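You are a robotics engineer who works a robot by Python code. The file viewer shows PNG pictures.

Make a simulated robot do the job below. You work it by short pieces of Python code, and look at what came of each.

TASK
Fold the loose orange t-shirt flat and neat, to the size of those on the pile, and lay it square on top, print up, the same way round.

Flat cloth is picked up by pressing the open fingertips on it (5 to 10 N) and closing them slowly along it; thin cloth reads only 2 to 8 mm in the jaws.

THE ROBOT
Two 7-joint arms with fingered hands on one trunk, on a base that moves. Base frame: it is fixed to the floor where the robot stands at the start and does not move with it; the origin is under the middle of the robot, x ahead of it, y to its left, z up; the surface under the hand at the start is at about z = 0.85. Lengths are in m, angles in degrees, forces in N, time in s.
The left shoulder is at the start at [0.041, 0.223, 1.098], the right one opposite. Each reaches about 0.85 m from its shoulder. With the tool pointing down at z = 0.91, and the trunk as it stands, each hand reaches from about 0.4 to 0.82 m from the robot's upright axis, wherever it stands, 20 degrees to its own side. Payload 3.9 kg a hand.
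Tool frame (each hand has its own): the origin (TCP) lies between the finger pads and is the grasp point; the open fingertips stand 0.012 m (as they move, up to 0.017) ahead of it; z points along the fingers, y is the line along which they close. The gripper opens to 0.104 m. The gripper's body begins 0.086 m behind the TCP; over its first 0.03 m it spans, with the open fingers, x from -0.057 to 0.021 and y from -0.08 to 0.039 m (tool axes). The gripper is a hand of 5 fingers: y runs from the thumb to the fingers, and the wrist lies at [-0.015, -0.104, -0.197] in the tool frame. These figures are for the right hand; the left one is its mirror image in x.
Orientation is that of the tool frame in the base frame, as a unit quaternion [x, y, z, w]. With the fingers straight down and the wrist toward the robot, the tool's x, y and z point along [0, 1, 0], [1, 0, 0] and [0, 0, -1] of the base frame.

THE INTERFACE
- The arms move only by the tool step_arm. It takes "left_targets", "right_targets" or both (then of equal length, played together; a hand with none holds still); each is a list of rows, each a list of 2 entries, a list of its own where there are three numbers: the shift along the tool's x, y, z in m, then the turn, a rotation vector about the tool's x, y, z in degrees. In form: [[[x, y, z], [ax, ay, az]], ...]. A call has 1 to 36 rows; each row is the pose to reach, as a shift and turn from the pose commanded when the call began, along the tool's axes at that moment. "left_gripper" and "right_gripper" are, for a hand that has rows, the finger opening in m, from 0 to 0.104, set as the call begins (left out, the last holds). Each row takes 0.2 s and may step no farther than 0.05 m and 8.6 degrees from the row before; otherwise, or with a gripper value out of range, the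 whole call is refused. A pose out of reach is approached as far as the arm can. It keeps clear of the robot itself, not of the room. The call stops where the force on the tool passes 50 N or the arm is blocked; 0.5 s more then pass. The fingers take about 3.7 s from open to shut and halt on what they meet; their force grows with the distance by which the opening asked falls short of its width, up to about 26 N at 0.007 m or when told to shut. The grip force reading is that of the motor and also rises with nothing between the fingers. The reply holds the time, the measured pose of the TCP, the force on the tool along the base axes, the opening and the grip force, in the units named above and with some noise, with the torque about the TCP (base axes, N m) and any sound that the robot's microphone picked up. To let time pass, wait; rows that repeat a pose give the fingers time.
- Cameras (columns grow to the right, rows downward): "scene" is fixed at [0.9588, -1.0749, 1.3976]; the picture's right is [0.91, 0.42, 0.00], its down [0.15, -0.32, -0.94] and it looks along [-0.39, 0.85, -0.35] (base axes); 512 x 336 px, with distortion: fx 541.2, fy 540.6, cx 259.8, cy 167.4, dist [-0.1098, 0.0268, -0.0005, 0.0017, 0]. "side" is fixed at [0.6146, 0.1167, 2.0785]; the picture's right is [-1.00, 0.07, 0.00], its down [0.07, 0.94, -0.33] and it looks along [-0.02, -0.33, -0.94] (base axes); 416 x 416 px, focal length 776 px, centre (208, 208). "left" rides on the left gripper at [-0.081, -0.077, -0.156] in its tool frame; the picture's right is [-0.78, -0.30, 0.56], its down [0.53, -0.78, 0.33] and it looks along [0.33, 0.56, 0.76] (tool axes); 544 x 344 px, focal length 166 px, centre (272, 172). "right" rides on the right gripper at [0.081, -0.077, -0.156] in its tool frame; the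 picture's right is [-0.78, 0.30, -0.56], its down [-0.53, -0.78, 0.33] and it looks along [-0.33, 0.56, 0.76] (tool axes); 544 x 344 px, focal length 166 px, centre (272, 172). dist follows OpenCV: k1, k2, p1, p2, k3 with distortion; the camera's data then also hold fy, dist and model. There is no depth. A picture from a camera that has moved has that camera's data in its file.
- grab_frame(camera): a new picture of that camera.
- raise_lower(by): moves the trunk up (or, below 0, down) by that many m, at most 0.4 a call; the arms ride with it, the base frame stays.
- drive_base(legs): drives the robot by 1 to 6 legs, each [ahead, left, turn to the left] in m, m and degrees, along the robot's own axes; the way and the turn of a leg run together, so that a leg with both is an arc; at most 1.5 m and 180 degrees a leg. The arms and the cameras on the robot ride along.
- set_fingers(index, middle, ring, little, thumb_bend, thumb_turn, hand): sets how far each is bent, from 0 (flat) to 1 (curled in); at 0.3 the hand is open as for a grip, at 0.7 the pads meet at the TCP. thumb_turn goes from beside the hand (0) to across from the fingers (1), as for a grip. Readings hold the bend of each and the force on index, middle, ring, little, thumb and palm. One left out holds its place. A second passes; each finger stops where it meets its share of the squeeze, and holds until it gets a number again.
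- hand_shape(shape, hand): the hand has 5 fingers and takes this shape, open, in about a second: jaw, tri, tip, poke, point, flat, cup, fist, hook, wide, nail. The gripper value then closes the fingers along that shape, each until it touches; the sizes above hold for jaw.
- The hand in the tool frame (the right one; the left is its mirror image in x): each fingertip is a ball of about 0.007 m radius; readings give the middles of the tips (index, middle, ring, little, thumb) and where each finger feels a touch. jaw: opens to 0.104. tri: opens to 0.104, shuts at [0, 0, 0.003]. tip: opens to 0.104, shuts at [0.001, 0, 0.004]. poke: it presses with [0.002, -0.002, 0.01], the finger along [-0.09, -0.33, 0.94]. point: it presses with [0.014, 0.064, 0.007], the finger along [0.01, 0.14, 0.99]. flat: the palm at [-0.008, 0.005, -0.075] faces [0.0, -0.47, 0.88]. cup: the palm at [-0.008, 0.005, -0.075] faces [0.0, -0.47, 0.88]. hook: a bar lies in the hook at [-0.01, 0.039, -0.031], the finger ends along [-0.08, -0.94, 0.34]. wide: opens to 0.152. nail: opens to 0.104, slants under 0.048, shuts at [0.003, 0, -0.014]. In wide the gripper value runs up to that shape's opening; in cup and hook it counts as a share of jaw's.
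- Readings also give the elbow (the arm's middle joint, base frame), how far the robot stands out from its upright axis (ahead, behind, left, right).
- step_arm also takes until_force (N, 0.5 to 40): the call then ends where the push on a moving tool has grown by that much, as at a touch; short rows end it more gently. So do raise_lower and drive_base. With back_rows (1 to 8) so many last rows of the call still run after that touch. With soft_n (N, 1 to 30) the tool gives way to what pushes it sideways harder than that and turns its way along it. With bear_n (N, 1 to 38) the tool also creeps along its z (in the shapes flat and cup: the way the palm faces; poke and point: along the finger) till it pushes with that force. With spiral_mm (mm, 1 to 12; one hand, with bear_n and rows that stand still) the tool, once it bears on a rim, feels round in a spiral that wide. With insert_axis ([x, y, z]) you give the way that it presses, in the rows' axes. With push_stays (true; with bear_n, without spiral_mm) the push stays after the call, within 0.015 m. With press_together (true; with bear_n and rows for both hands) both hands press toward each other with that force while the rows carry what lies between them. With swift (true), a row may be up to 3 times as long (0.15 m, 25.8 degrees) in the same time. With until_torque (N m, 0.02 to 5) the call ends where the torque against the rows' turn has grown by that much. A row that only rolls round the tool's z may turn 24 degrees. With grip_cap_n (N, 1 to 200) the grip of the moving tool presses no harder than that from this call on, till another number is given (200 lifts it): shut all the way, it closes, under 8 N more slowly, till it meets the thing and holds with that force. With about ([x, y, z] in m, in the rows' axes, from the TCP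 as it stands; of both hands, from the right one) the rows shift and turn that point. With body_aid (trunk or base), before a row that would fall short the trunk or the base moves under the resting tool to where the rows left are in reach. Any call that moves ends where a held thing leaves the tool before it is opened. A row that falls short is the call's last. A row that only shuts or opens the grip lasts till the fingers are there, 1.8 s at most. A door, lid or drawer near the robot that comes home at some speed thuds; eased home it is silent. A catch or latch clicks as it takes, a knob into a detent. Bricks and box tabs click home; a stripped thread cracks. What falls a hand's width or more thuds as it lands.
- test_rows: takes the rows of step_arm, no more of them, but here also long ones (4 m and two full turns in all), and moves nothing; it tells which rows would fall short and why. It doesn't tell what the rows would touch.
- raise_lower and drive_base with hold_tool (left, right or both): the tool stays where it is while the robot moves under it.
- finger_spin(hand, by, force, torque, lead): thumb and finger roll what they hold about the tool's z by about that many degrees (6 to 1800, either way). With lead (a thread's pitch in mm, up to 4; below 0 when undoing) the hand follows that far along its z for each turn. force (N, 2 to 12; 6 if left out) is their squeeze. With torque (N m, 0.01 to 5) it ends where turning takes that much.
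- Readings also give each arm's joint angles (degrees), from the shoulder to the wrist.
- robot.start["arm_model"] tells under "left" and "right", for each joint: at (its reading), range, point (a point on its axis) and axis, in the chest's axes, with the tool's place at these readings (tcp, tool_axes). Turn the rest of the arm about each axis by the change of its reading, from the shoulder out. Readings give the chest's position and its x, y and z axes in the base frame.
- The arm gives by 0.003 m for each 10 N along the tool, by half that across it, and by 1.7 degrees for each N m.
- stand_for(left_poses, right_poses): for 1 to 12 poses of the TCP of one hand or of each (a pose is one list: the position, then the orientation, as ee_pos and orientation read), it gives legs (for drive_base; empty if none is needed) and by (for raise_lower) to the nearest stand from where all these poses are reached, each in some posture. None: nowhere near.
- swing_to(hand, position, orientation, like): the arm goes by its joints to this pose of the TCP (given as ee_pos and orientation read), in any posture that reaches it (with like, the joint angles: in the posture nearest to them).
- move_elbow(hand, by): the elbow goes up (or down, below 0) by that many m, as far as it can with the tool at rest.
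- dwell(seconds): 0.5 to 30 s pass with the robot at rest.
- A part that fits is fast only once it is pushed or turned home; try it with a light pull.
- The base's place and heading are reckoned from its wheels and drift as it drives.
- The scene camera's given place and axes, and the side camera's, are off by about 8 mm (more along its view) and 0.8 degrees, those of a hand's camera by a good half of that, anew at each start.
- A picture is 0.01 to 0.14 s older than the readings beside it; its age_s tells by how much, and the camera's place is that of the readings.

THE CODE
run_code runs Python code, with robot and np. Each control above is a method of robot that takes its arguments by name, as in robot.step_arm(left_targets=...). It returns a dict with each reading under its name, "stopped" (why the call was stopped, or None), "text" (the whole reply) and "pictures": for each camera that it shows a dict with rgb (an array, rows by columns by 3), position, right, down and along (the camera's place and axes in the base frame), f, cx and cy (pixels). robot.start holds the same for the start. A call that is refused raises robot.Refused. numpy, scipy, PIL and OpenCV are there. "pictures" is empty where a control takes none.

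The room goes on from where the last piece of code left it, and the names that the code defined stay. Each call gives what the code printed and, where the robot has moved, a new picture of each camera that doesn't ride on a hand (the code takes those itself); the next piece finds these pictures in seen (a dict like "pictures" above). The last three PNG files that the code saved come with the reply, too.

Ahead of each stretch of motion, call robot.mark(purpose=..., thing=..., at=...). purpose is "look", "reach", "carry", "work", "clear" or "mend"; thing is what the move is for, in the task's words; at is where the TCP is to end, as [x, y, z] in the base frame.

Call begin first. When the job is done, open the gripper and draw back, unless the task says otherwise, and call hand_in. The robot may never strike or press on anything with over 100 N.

Request:
begin()

```text
The code runs in /workdir/runs/start0.
time_s: 0.0
left_ee_pos: [0.5191, 0.1061, 1.161]
left_orientation: [0.706, 0.708, -0.001, -0.001]
left_force: [0.0, 0.0, 0.0]
left_wrist_torque: [0.0, 0.0, 0.0]
left_opening: 0.1036
left_finger_force: 0.1
left_shape: jaw
left_bend: [0.3, 0.3, 0.3, 0.3, 0.3, 0.97]
left_finger forces: [0.0, 0.1, 0.0, 0.1, 0.0, 0.0]
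left_fingertips: [[-0.0054, 0.0574, 0.0025], [0.0112, 0.0592, 0.0036], [0.0277, 0.0595, 0.0001], [0.043, 0.0569, -0.0187], [0.0008, -0.0596, 0.0018]]
left_joint angles: [122.9, 30.7, -78.1, 92.3, 81.4, -96.9, 60.3]
left_elbow: [0.3, 0.373, 1.233]
right_ee_pos: [0.4279, -0.3214, 1.1018]
right_orientation: [0.707, 0.707, -0.001, -0.001]
right_force: [0.0, 0.0, 0.0]
right_wrist_torque: [0.0, 0.0, 0.0]
right_opening: 0.1036
right_finger_force: 0.1
right_shape: jaw
right_bend: [0.3, 0.3, 0.3, 0.3, 0.3, 0.97]
right_finger forces: [0.0, 0.1, 0.0, 0.0, 0.0, 0.0]
right_fingertips: [[0.0059, 0.0574, 0.0025], [-0.0113, 0.059, 0.0043], [-0.0277, 0.0597, 0.0005], [-0.0429, 0.0571, -0.0185], [-0.0005, -0.0586, 0.0017]]
right_joint angles: [107.0, 70.9, -60.6, 116.9, -95.4, 97.8, -136.5]
right_elbow: [0.161, -0.527, 1.131]
trunk travel left (down, up): [-0.218, 0.174]
robot x, y, heading: [0.0003, -0.0031, 0.0]
stands out: [0.6, 0.41, 0.44, 0.6]
chest position: [0.003, -0.0012, 1.1017]
chest axes: [[0.9939, 0.0001, -0.11], [0.0, 1.0, 0.0011], [0.11, -0.001, 0.9939]]
at 0 s; pictures: scene, side
```

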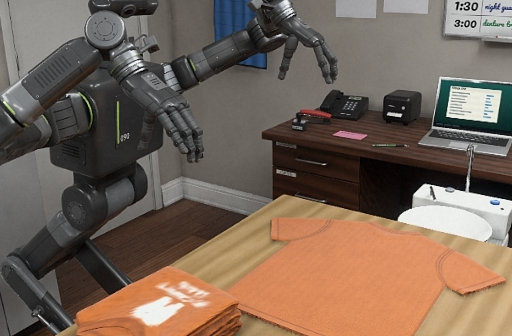

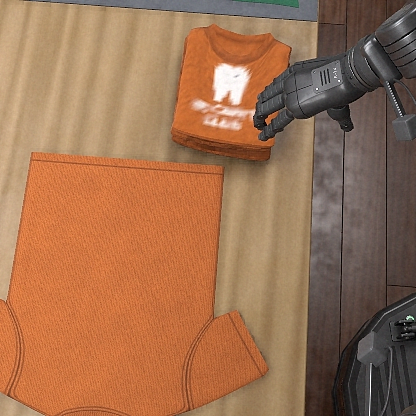

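```python
from PIL import Image
import cv2, json
print({k:(v if k not in('pictures','text') else '...') for k,v in robot.start.items()})
P={}
for c in ['scene','side','left','right']:
    r=robot.grab_frame(camera=c)
    P[c]=r['pictures'][c]
    print(c,{k:v for k,v in P[c].items() if k!='rgb'})
def save(p,name,s=2):
    im=Image.fromarray(p['rgb'] if isinstance(p,dict) else p); im=im.resize((int(im.width*s),int(im.height*s)),Image.LANCZOS); im.save(name)
save(P['left'],'left.png');save(P['right'],'right.png');save(P['side'],'side.png',2.5);save(P['scene'],'scene.png',2.5)
```

```text
{'stopped': None, 'text': '...', 'time_s': 0.0, 'left_ee_pos': [0.5191, 0.1061, 1.161], 'left_orientation': [0.706, 0.708, -0.001, -0.001], 'left_force': [0.0, 0.0, 0.0], 'left_wrist_torque': [0.0, 0.0, 0.0], 'left_opening': 0.1036, 'left_finger_force': 0.1, 'left_shape': 'jaw', 'left_bend': [0.3, 0.3, 0.3, 0.3, 0.3, 0.97], 'left_finger forces': [0.0, 0.1, 0.0, 0.1, 0.0, 0.0], 'left_fingertips': [[-0.0054, 0.0574, 0.0025], [0.0112, 0.0592, 0.0036], [0.0277, 0.0595, 0.0001], [0.043, 0.0569, -0.0187], [0.0008, -0.0596, 0.0018]], 'left_joint angles': [122.9, 30.7, -78.1, 92.3, 81.4, -96.9, 60.3], 'left_elbow': [0.3, 0.373, 1.233], 'right_ee_pos': [0.4279, -0.3214, 1.1018], 'right_orientation': [0.707, 0.707, -0.001, -0.001], 'right_force': [0.0, 0.0, 0.0], 'right_wrist_torque': [0.0, 0.0, 0.0], 'right_opening': 0.1036, 'right_finger_force': 0.1, 'right_shape': 'jaw', 'right_bend': [0.3, 0.3, 0.3, 0.3, 0.3, 0.97], 'right_finger forces': [0.0, 0.1, 0.0, 0.0, 0.0, 0.0], 'right_fingertips': [[0.0059, 0.0574, 0.0025], [-0.0113, 0.059, 0.0043], [-0.0277, 0.0597, 0.0005], [-0.0429, 0.0571, -0.0185], [-0.0005, -0.0586, 0.0017]], 'right_joint angles': [107.0, 70.9, -60.6, 116.9, -95.4, 97.8, -136.5],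 'right_elbow': [0.161, -0.527, 1.131], 'trunk travel left (down, up)': [-0.218, 0.174], 'robot x, y, heading': [0.0003, -0.0031, 0.0], 'stands out': [0.6, 0.41, 0.44, 0.6], 'chest position': [0.003, -0.0012, 1.1017], 'chest axes': [[0.9939, 0.0001, -0.11], [0.0, 1.0, 0.0011], [0.11, -0.001, 0.9939]], 'pictures': '...', 'arm_model': {'left': {'at': [122.93, 30.66, -78.09, 92.27, 81.38, -96.92, 60.31], 'range': [[-66.0, 170.0], [-23.0, 147.0], [-147.0, 147.0], [2.0, 144.0], [-164.0, 164.0], [-115.0, 115.0], [-172.0, 172.0]], 'point': [[0.0385, 0.1547, 0.0003], [0.0385, 0.2242, 0.0003], [0.1095, 0.2744, 0.0463], [0.281, 0.3746, 0.1625], [0.3225, 0.3008, 0.2135], [0.3795, 0.1238, 0.3013], [0.4172, 0.1238, 0.2612]], 'axis': [[-0.0001, -1.0, 0.001], [-0.5446, 0.0009, 0.8387], [-0.7215, -0.5103, -0.468], [0.6211, -0.1784, -0.7631], [-0.2772, 0.8608, -0.4269], [-0.6316, -0.498, -0.5942], [-0.6854, 0.0005, 0.7282]], 'slides': [False, False, False, False, False, False, False], 'tcp': [0.5049, 0.1086, 0.1167], 'tool_axes': [[-0.002, 1.0, -0.0025], [0.994, 0.0023, 0.1091], [0.1091, -0.0023, -0.994]]}, 'right': {'at': [107.05, 70.91, -60.62, 116.89, -95.38, 97.8, -136.53], 'range': [[-66.0, 170.0], [-23.0, 147.0], [-147.0, 147.0], [2.0, 144.0], [-164.0, 164.0], [-115.0, 115.0], [-172.0, 172.0]], 'point': [[0.0385, -0.1524, 0.0007], [0.0385, -0.2219, 0.0007], [0.0692, -0.3148, 0.0103], [0.1537, -0.5257, 0.0468], [0.2069, -0.474, 0.1121], [0.2957, -0.3337, 0.2335], [0.3333, -0.3338, 0.1934]], 'axis': [[-0.0001, -1.0, 0.001], [0.2944, -0.001, -0.9557], [0.3125, -0.9449, 0.0973], [-0.6996, -0.1596, 0.6964], [0.4318, 0.6821, 0.5901], [-0.5012, 0.7254, -0.4718], [0.6843, -0.0014, -0.7292]], 'slides': [False, False, False, False, False, False, False], 'tcp': [0.4208, -0.3191, 0.0486], 'tool_axes':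 [[0.0006, 1.0, -0.0014], [0.9942, -0.0005, 0.1077], [0.1077, -0.0014, -0.9942]]}}}
scene {'position': array([ 0.9588, -1.0749,  1.3976]), 'right': array([0.9089, 0.417 , 0.    ]), 'down': array([ 0.1451, -0.3162, -0.9375]), 'along': array([-0.3909,  0.8521, -0.3479]), 'f': 541.2, 'cx': 259.8, 'cy': 167.4, 'fy': 540.6, 'dist': array([-0.1098,  0.0268, -0.0005,  0.0017,  0.    ]), 'model': 'radial', 'age_s': 0.071}
side {'position': array([0.6146, 0.1167, 2.0785]), 'right': array([-0.9973,  0.0733,  0.    ]), 'down': array([ 0.0693,  0.9421, -0.3282]), 'along': array([-0.0241, -0.3273, -0.9446]), 'f': 776.3, 'cx': 208.0, 'cy': 208.0, 'age_s': 0.082}
left {'position': array([0.4421, 0.0231, 1.3164]), 'right': array([-0.2964, -0.7776, -0.5545]), 'down': array([-0.7791,  0.5327, -0.3307]), 'along': array([ 0.5525,  0.334 , -0.7637]), 'f': 166.4, 'cx': 272.0, 'cy': 172.0, 'age_s': 0.033}
right {'position': array([ 0.3509, -0.2415,  1.258 ]), 'right': array([ 0.2985, -0.7759,  0.5557]), 'down': array([-0.7787, -0.5346, -0.3283]), 'along': array([ 0.5518, -0.3346, -0.7639]), 'f': 166.4, 'cx': 272.0, 'cy': 172.0, 'age_s': 0.033}
at 0 s; pictures: right.png, side.png, scene.png
```

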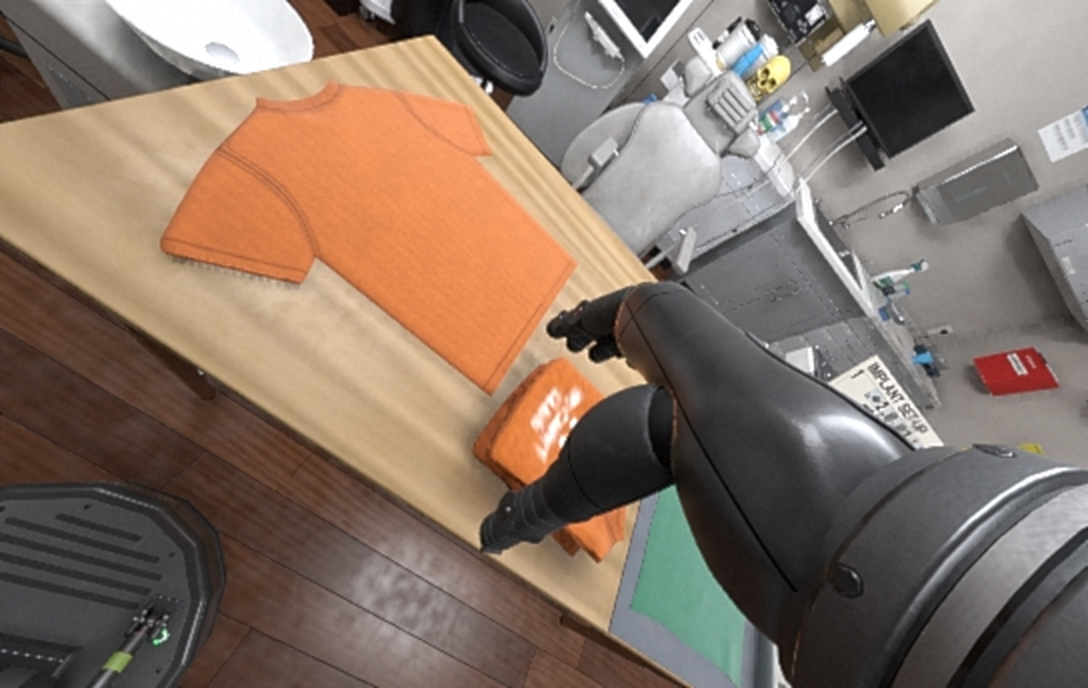

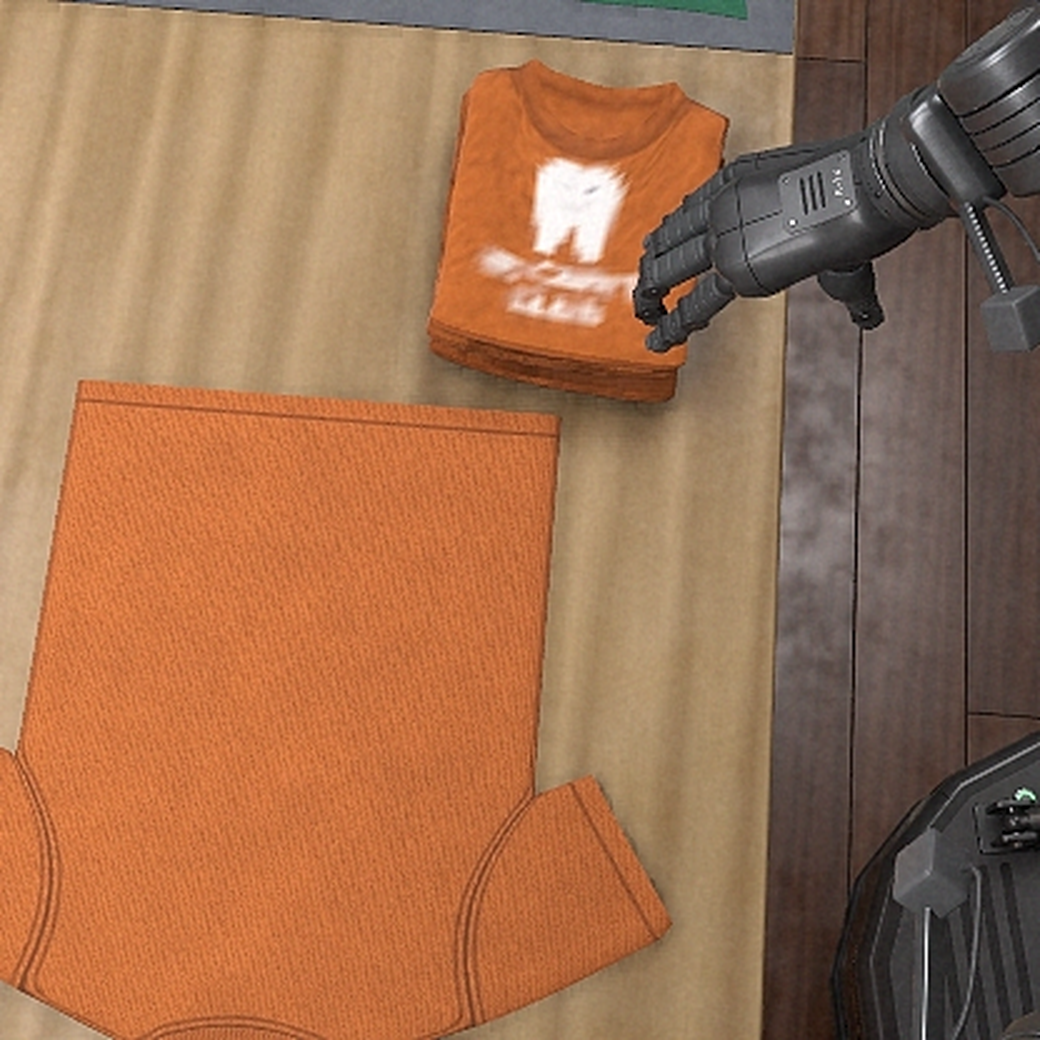

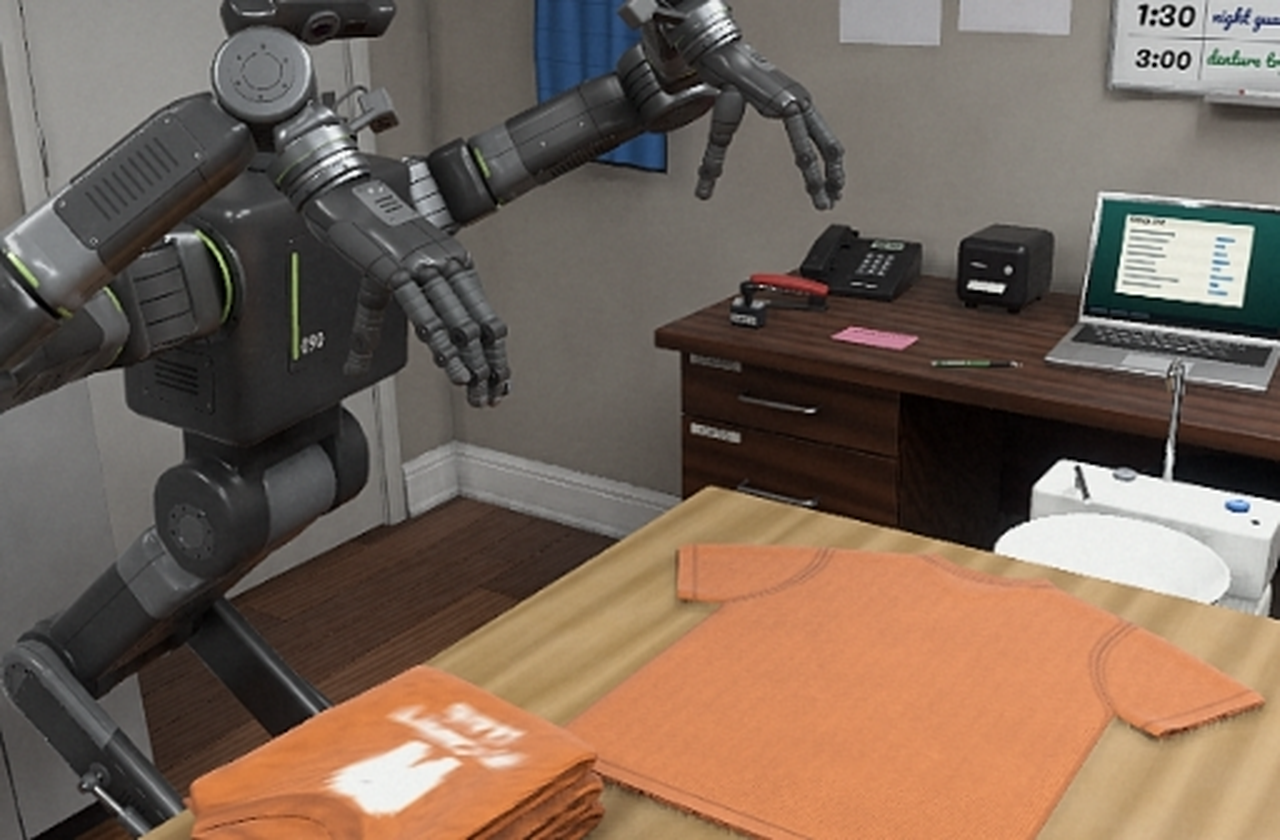

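View /workdir/runs/start0/left.png

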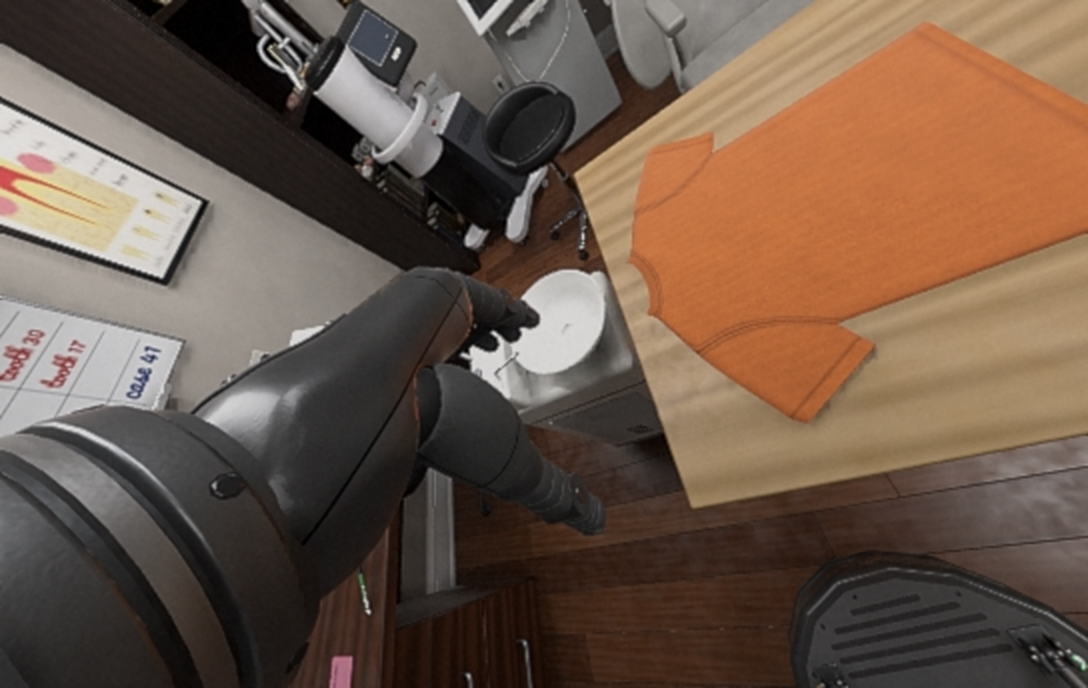

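```python
def proj(p,X):
    X=np.atleast_2d(np.array(X,float)); d=X-np.array(p['position'])
    x=d@np.array(p['right']); y=d@np.array(p['down']); z=d@np.array(p['along'])
    z=np.where(z<1e-3,1e-3,z)
    a=x/z;b=y/z
    if 'dist' in p and p['dist'] is not None:
        k1,k2,p1,p2,k3=p['dist']; r2=a*a+b*b
        r2c=np.minimum(r2,1.5)
        s=1+k1*r2c+k2*r2c**2+k3*r2c**3
        a,b=a*s+2*p1*a*b+p2*(r2+2*a*a), b*s+p1*(r2+2*b*b)+2*p2*a*b
    return np.stack([p['cx']+p['f']*a,p['cy']+p.get('fy',p['f'])*b],-1)
def ray(p,u,v):
    a=(u-p['cx'])/p['f'];b=(v-p['cy'])/p.get('fy',p['f'])
    if 'dist' in p and p['dist'] is not None:
        K=np.array([[p['f'],0,p['cx']],[0,p['fy'],p['cy']],[0,0,1]])
        a,b=cv2.undistortPoints(np.array([[[u,v]]],float),K,np.array(p['dist']))[0,0]
    d=a*np.array(p['right'])+b*np.array(p['down'])+np.array(p['along'])
    return d/np.linalg.norm(d)
def hit(p,u,v,z=0.85):
    d=ray(p,u,v);o=np.array(p['position']);return o+d*(z-o[2])/d[2]
def tri(obs):
    A=np.zeros((3,3));b=np.zeros(3)
    for p,u,v in obs:
        d=ray(p,u,v);M=np.eye(3)-np.outer(d,d);A+=M;b+=M@np.array(p['position'])
    X=np.linalg.solve(A,b)
    return X,[np.round(proj(p,X)[0]-[u,v],1) for p,u,v in obs]
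def ortho(p,z=0.85,xr=(0.2,1.1),yr=(-0.7,0.4),res=0.001,grid=0.05):
    # image: up = +x, left = +y
    xs=np.arange(xr[1],xr[0],-res);ys=np.arange(yr[1],yr[0],-res)
    X,Y=np.meshgrid(xs,ys,indexing='ij')
    uv=proj(p,np.stack([X.ravel(),Y.ravel(),np.full(X.size,z)],-1)).reshape(X.shape+(2,)).astype(np.float32)
    im=cv2.remap(np.ascontiguousarray(p['rgb']),uv[...,0]-0.5,uv[...,1]-0.5,cv2.INTER_CUBIC)
    if grid:
        ov=im.copy()
        for x in np.arange(np.ceil(xr[0]/grid)*grid,xr[1],grid):
            r=int(round((xr[1]-x)/res));cv2.line(ov,(0,r),(im.shape[1],r),(0,255,255),1)
        for y in np.arange(np.ceil(yr[0]/grid)*grid,yr[1],grid):
            c=int(round((yr[1]-y)/res));cv2.line(ov,(c,0),(c,im.shape[0]),(0,255,255),1)
        im=cv2.addWeighted(im,0.75,ov,0.25,0)
        for x in np.arange(np.ceil(xr[0]/grid)*grid,xr[1],grid):
            r=int(round((xr[1]-x)/res));cv2.putText(im,'%.2f'%x,(2,r-2),0,0.4,(255,255,255),1)
        for y in np.arange(np.ceil(yr[0]/grid)*grid,yr[1],grid):
            c=int(round((yr[1]-y)/res));cv2.putText(im,'%.2f'%y,(c+2,12),0,0.35,(255,255,255),1)
    return im
P0=dict(P)
for c in ['side','left','right','scene']:
    Image.fromarray(ortho(P[c])).save('o_%s.png'%c)
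```

```text
at 0 s; pictures: o_left.png, o_right.png, o_scene.png
```

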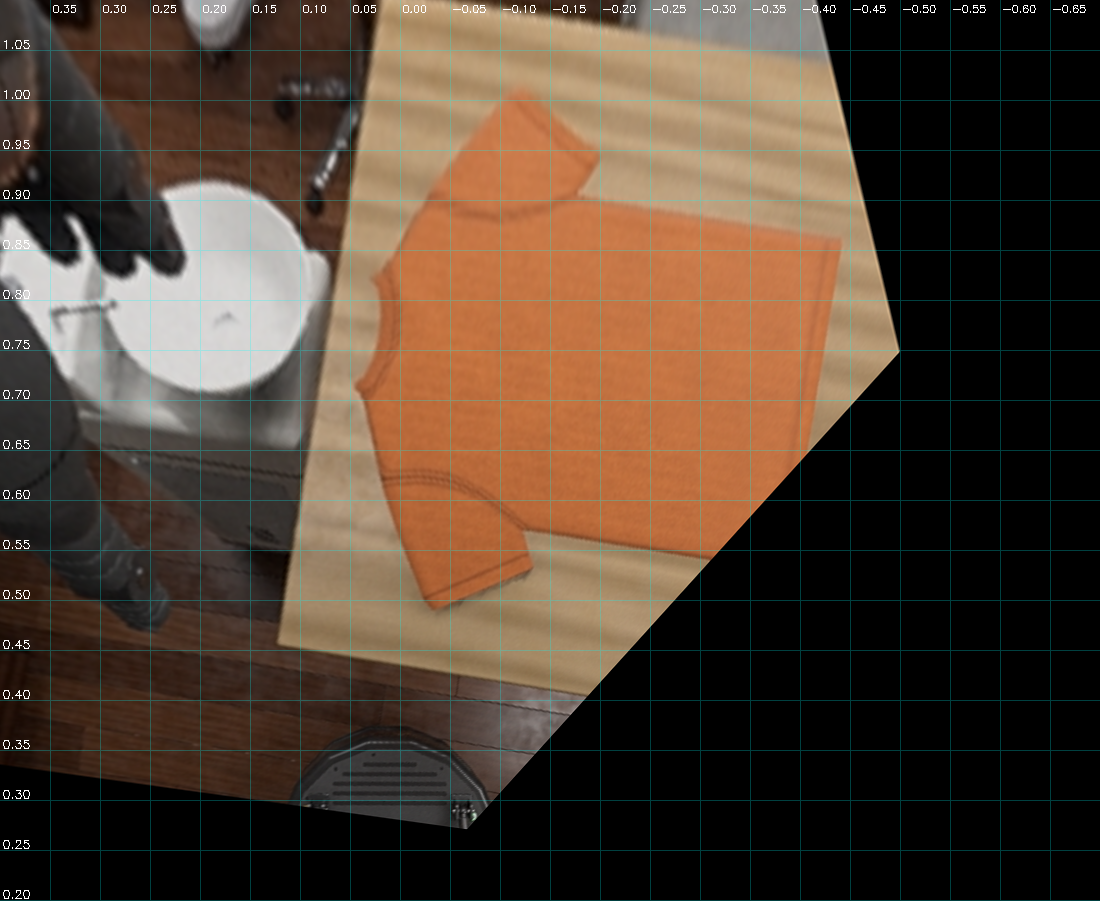

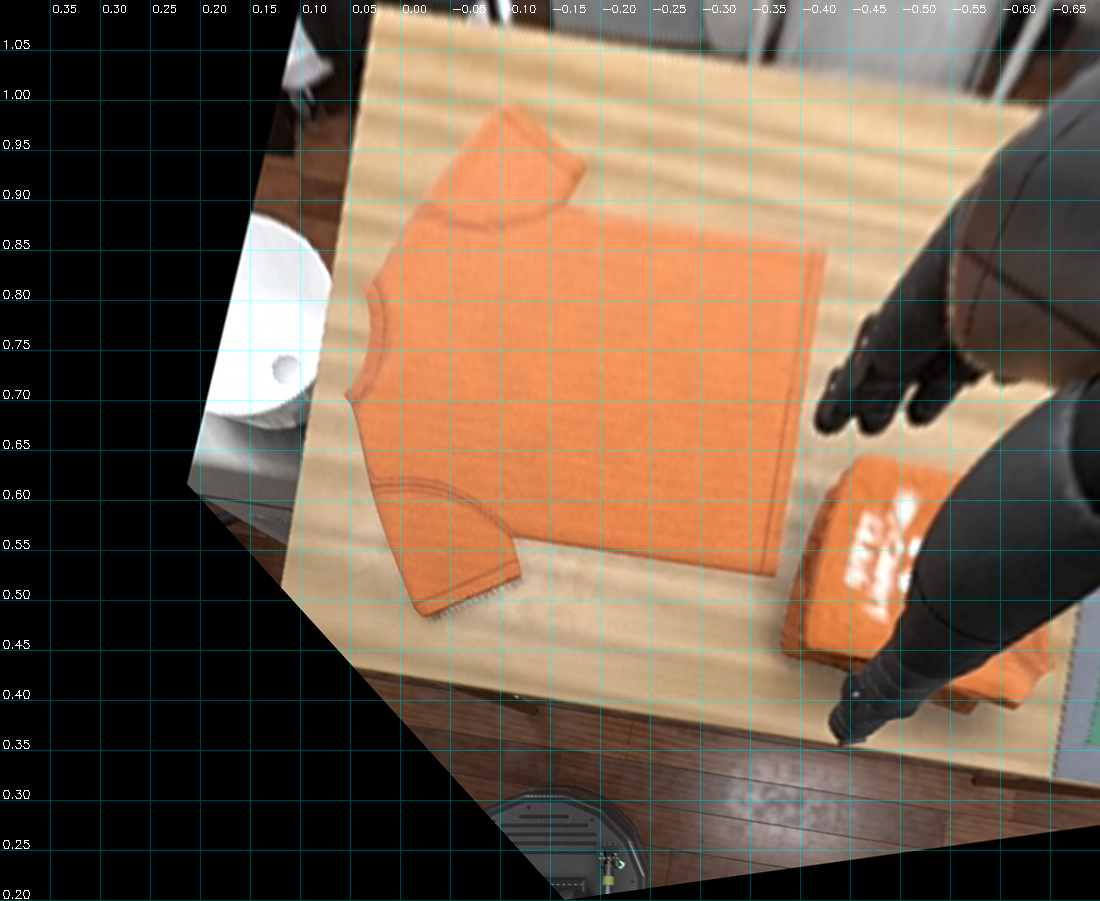

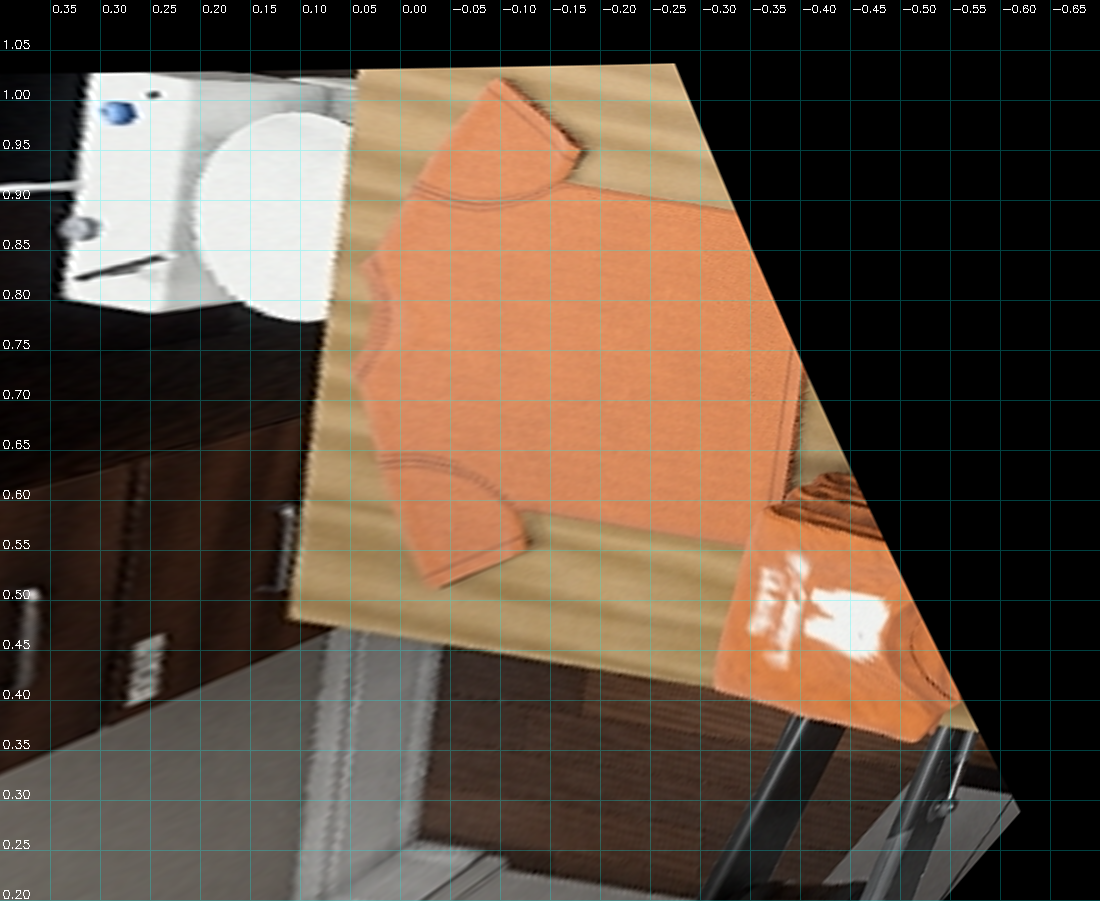

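View /workdir/runs/start0/o_side.png

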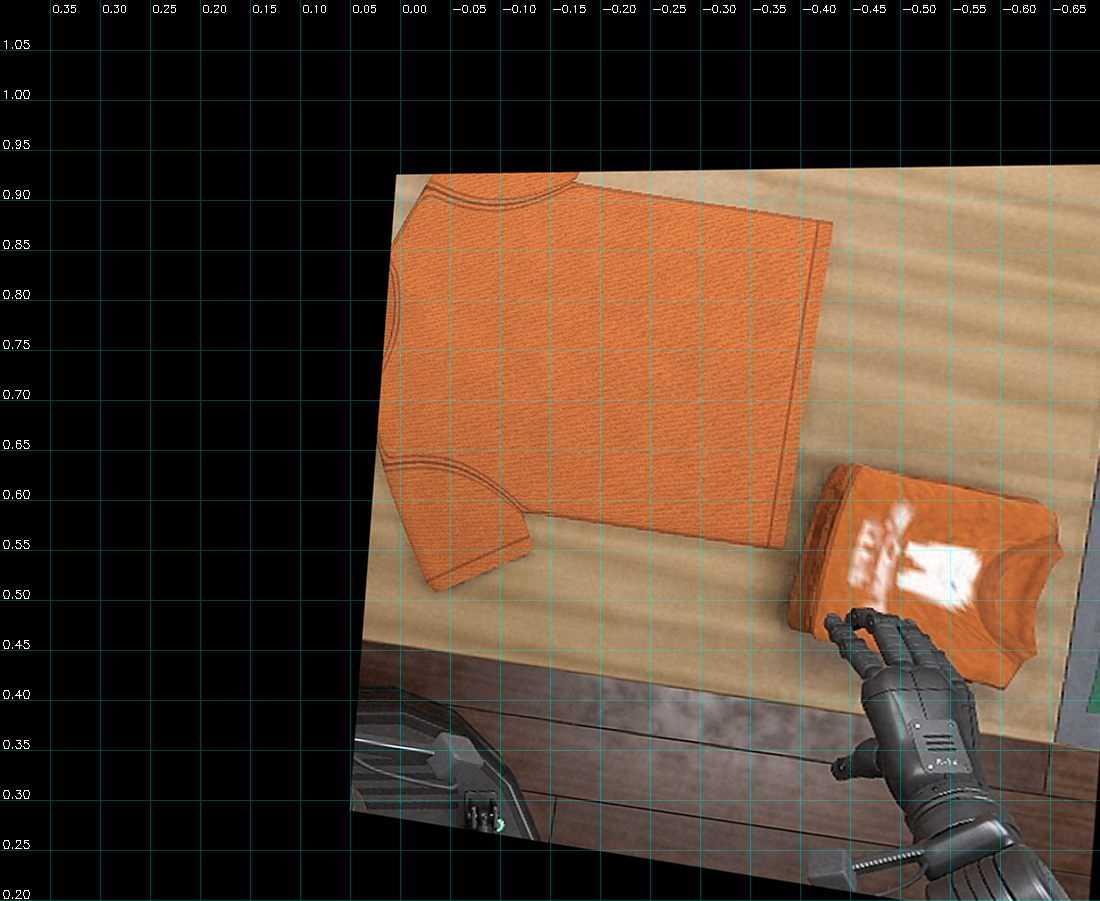

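```python
def grab(c,n=1):
    ims=[]
    for i in range(n):
        p=robot.grab_frame(camera=c)['pictures'][c]; ims.append(p['rgb'].astype(float))
    p=dict(p);p['rgb']=np.clip(np.mean(ims,0)+0.5,0,255).astype(np.uint8);return p
def crop(p,u0,v0,u1,v1,s=6,name=None,step=10):
    im=Image.fromarray(p['rgb']).crop((u0,v0,u1,v1)).resize(((u1-u0)*s,(v1-v0)*s),Image.BICUBIC)
    a=np.array(im)
    if step:
        for u in range((u0//step+1)*step,u1,step):
            cv2.line(a,((u-u0)*s,0),((u-u0)*s,6),(0,255,255),1);cv2.putText(a,str(u),((u-u0)*s-10,18),0,0.35,(0,255,255),1)
        for v in range((v0//step+1)*step,v1,step):
            cv2.line(a,(0,(v-v0)*s),(6,(v-v0)*s),(0,255,255),1);cv2.putText(a,str(v),(8,(v-v0)*s+4),0,0.35,(0,255,255),1)
    if name: Image.fromarray(a).save(name)
    return a
P0={c:grab(c,4) for c in ['scene','side','left','right']}
crop(P0['side'],160,10,370,180,5,'a.png')
crop(P0['scene'],60,250,300,336,5,'b.png')
crop(P0['right'],70,10,330,290,4,'c.png')
```

```text
at 0 s; pictures: a.png, b.png, c.png
```

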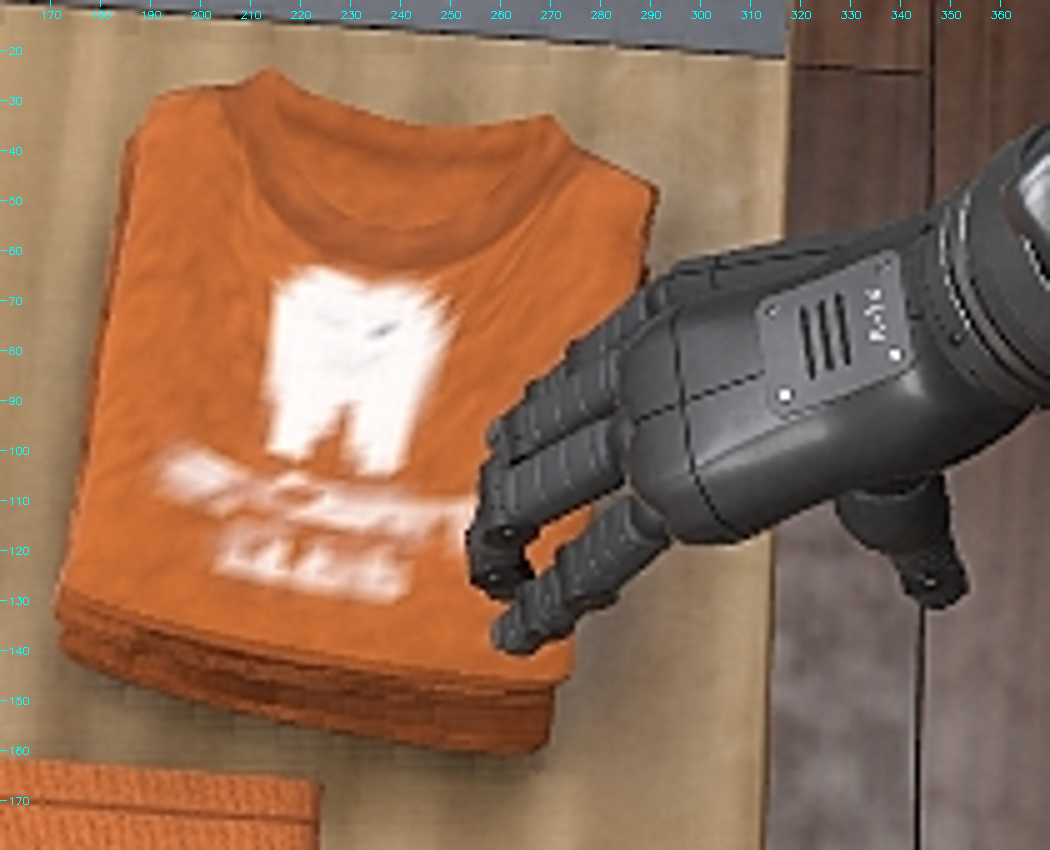

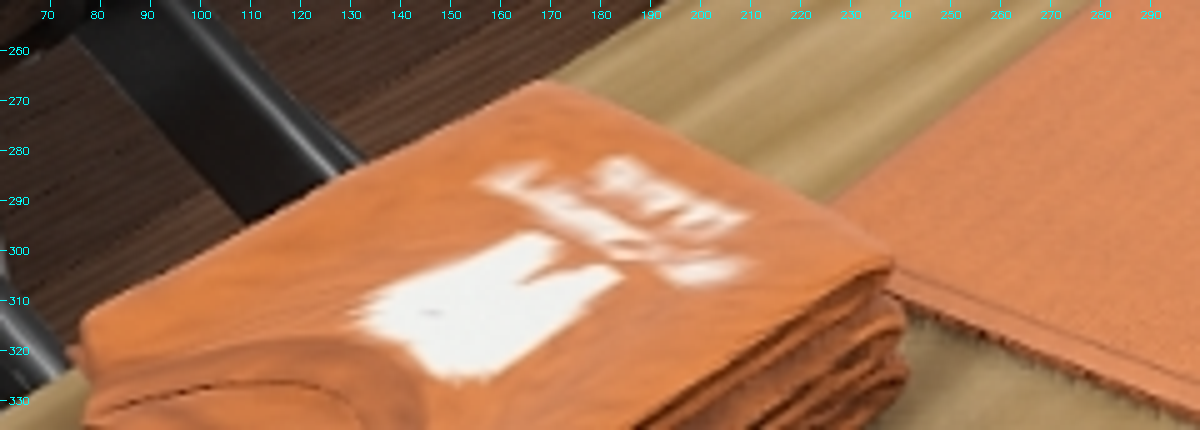

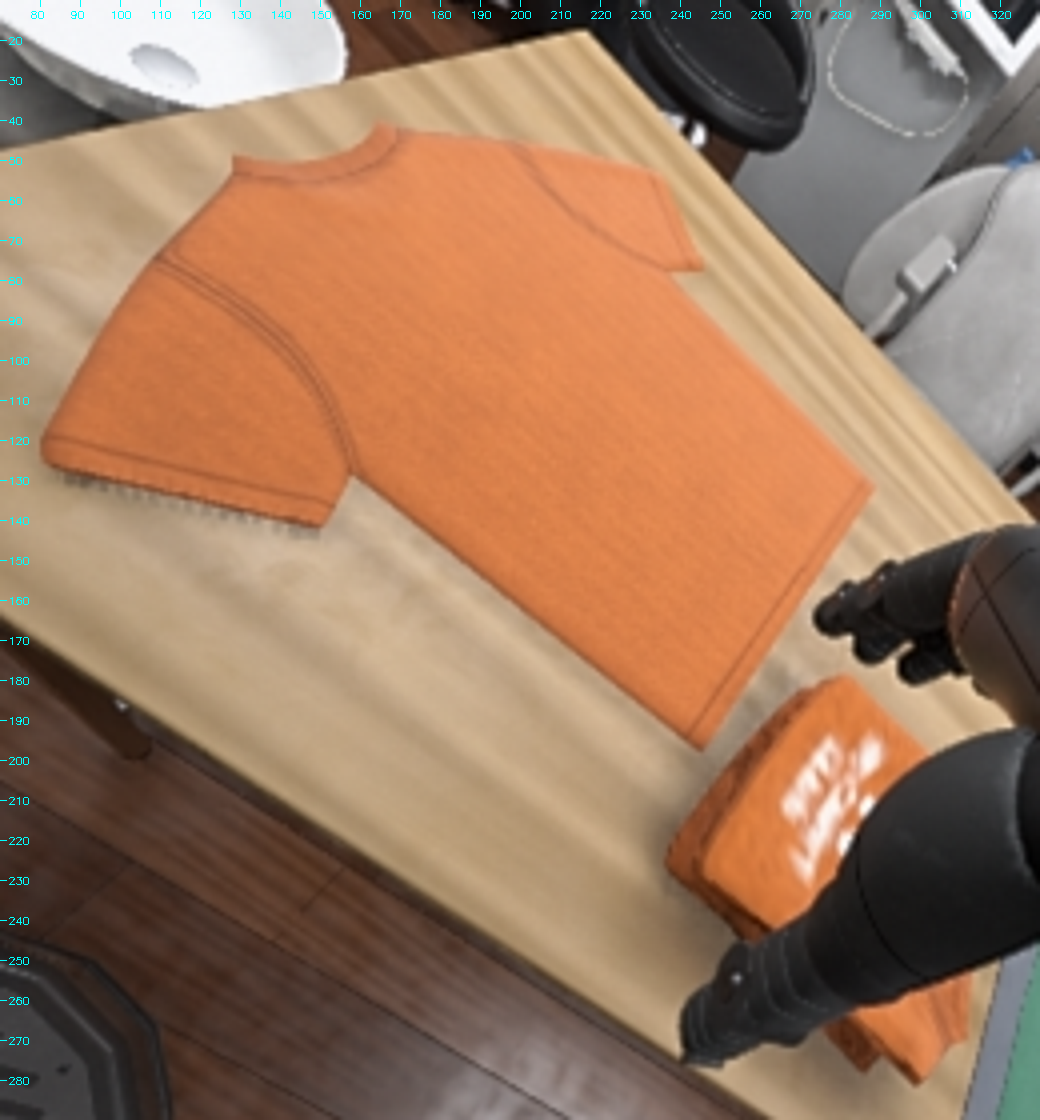

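```python
crop(P0['left'],280,0,544,270,4,'a.png')
crop(P0['scene'],250,180,512,336,5,'b.png')
crop(P0['side'],0,140,290,416,4,'c.png')
```

```text
at 0 s; pictures: a.png, b.png, c.png
```

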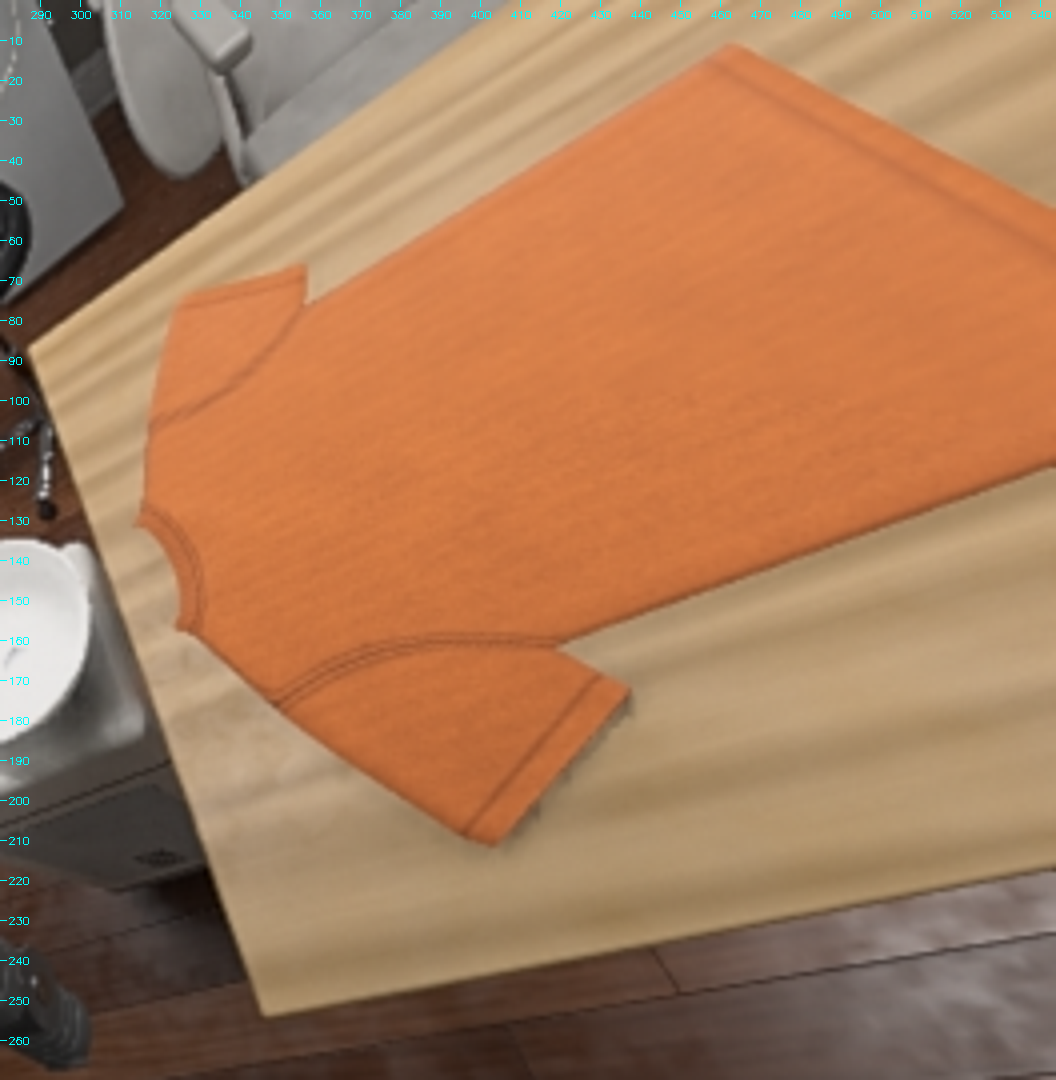

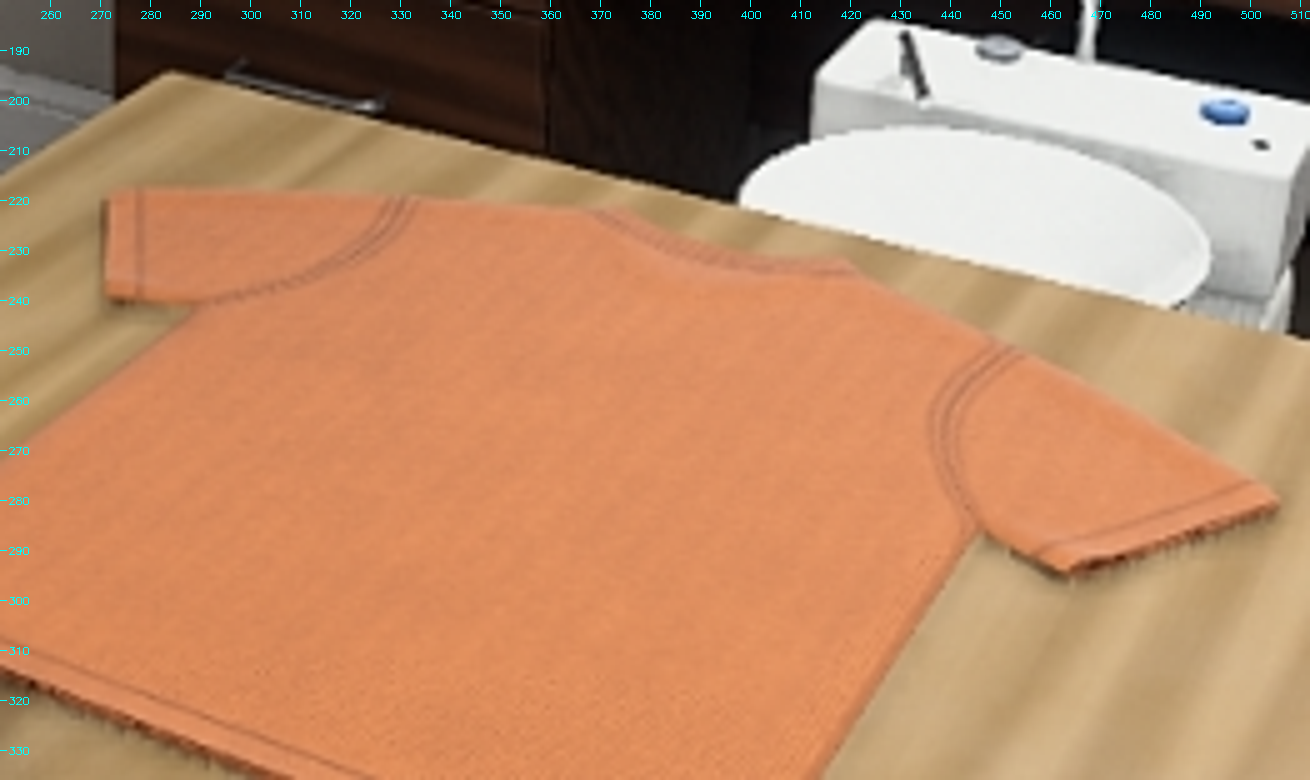

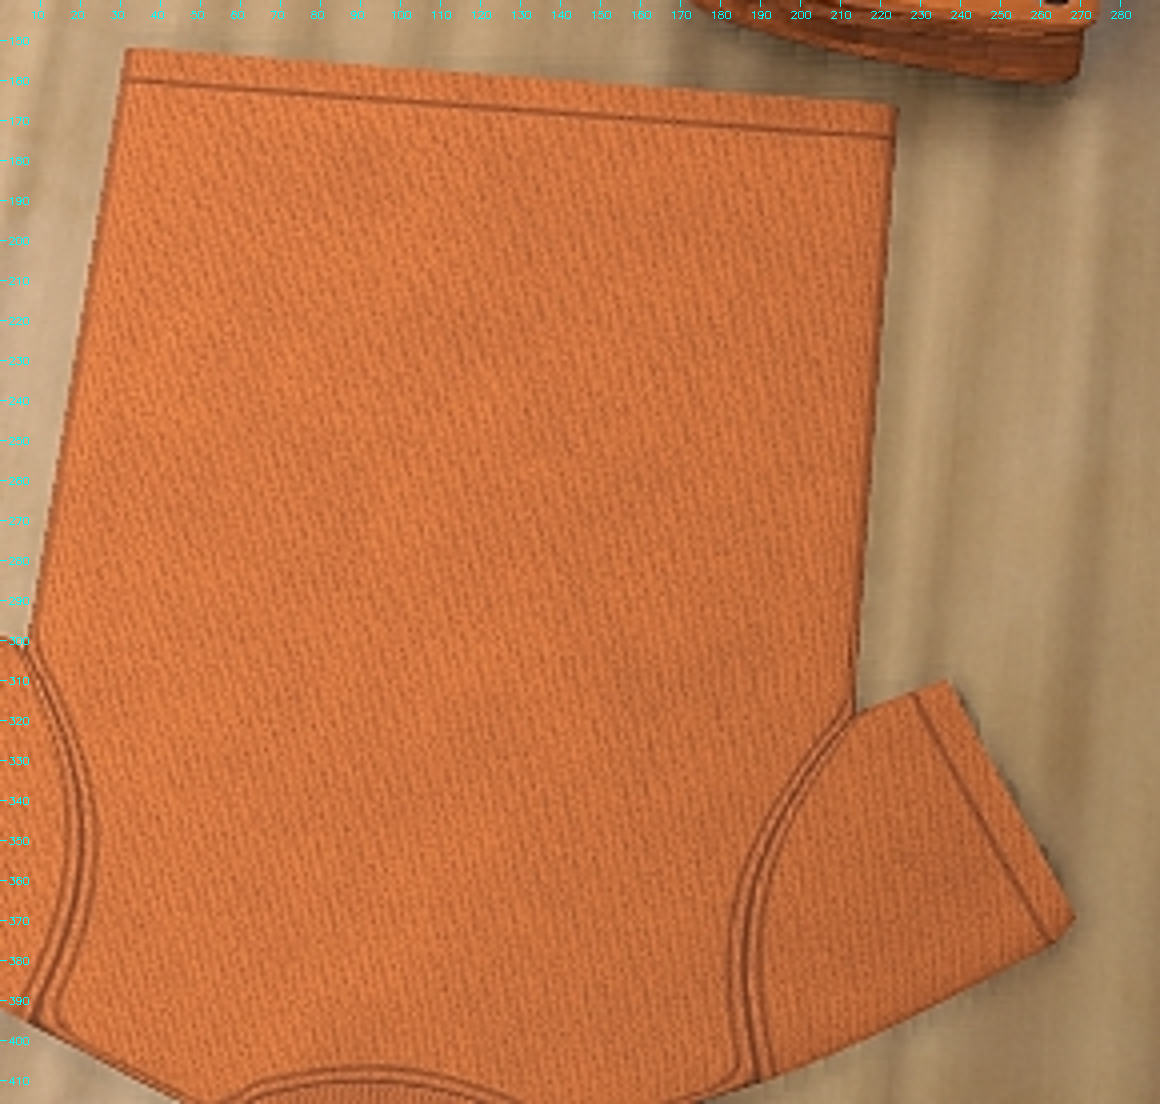

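```python
from scipy.spatial.transform import Rotation as Rot
S=robot.start
def tips(r,h):
    R=Rot.from_quat(r[h+'_orientation']).as_matrix();return np.array(r[h+'_ee_pos'])+np.array(r[h+'_fingertips'])@R.T
for h in ['left','right']:
    print(h,'scene',np.round(proj(P0['scene'],tips(S,h)),1).tolist(),'side',np.round(proj(P0['side'],tips(S,h)),1).tolist(), 'own',np.round(proj(P0[h],tips(S,h)),1).tolist())
crop(P0['scene'],120,100,230,180,8,'a.png')
crop(P0['scene'],260,30,360,100,8,'b.png')
```

```text
left scene [[322.2, 78.9], [325.2, 78.2], [327.6, 75.5], [328.8, 66.4], [276.2, 74.0]] side [[240.7, 460.3], [240.4, 475.9], [241.5, 491.6], [245.9, 506.7], [344.6, 457.7]] own [[262.5, 163.7], [253.4, 169.7], [243.0, 175.1], [225.3, 178.2], [289.8, 259.6]]
right scene [[194.2, 150.7], [189.8, 154.7], [185.0, 155.5], [178.2, 147.2], [137.6, 142.7]] side [[278.6, 139.3], [276.1, 128.6], [274.6, 116.7], [276.4, 100.5], [361.7, 129.1]] own [[279.0, 162.2], [288.1, 168.8], [298.7, 173.9], [316.3, 176.9], [251.1, 257.0]]
at 0 s; pictures: a.png, b.png
```

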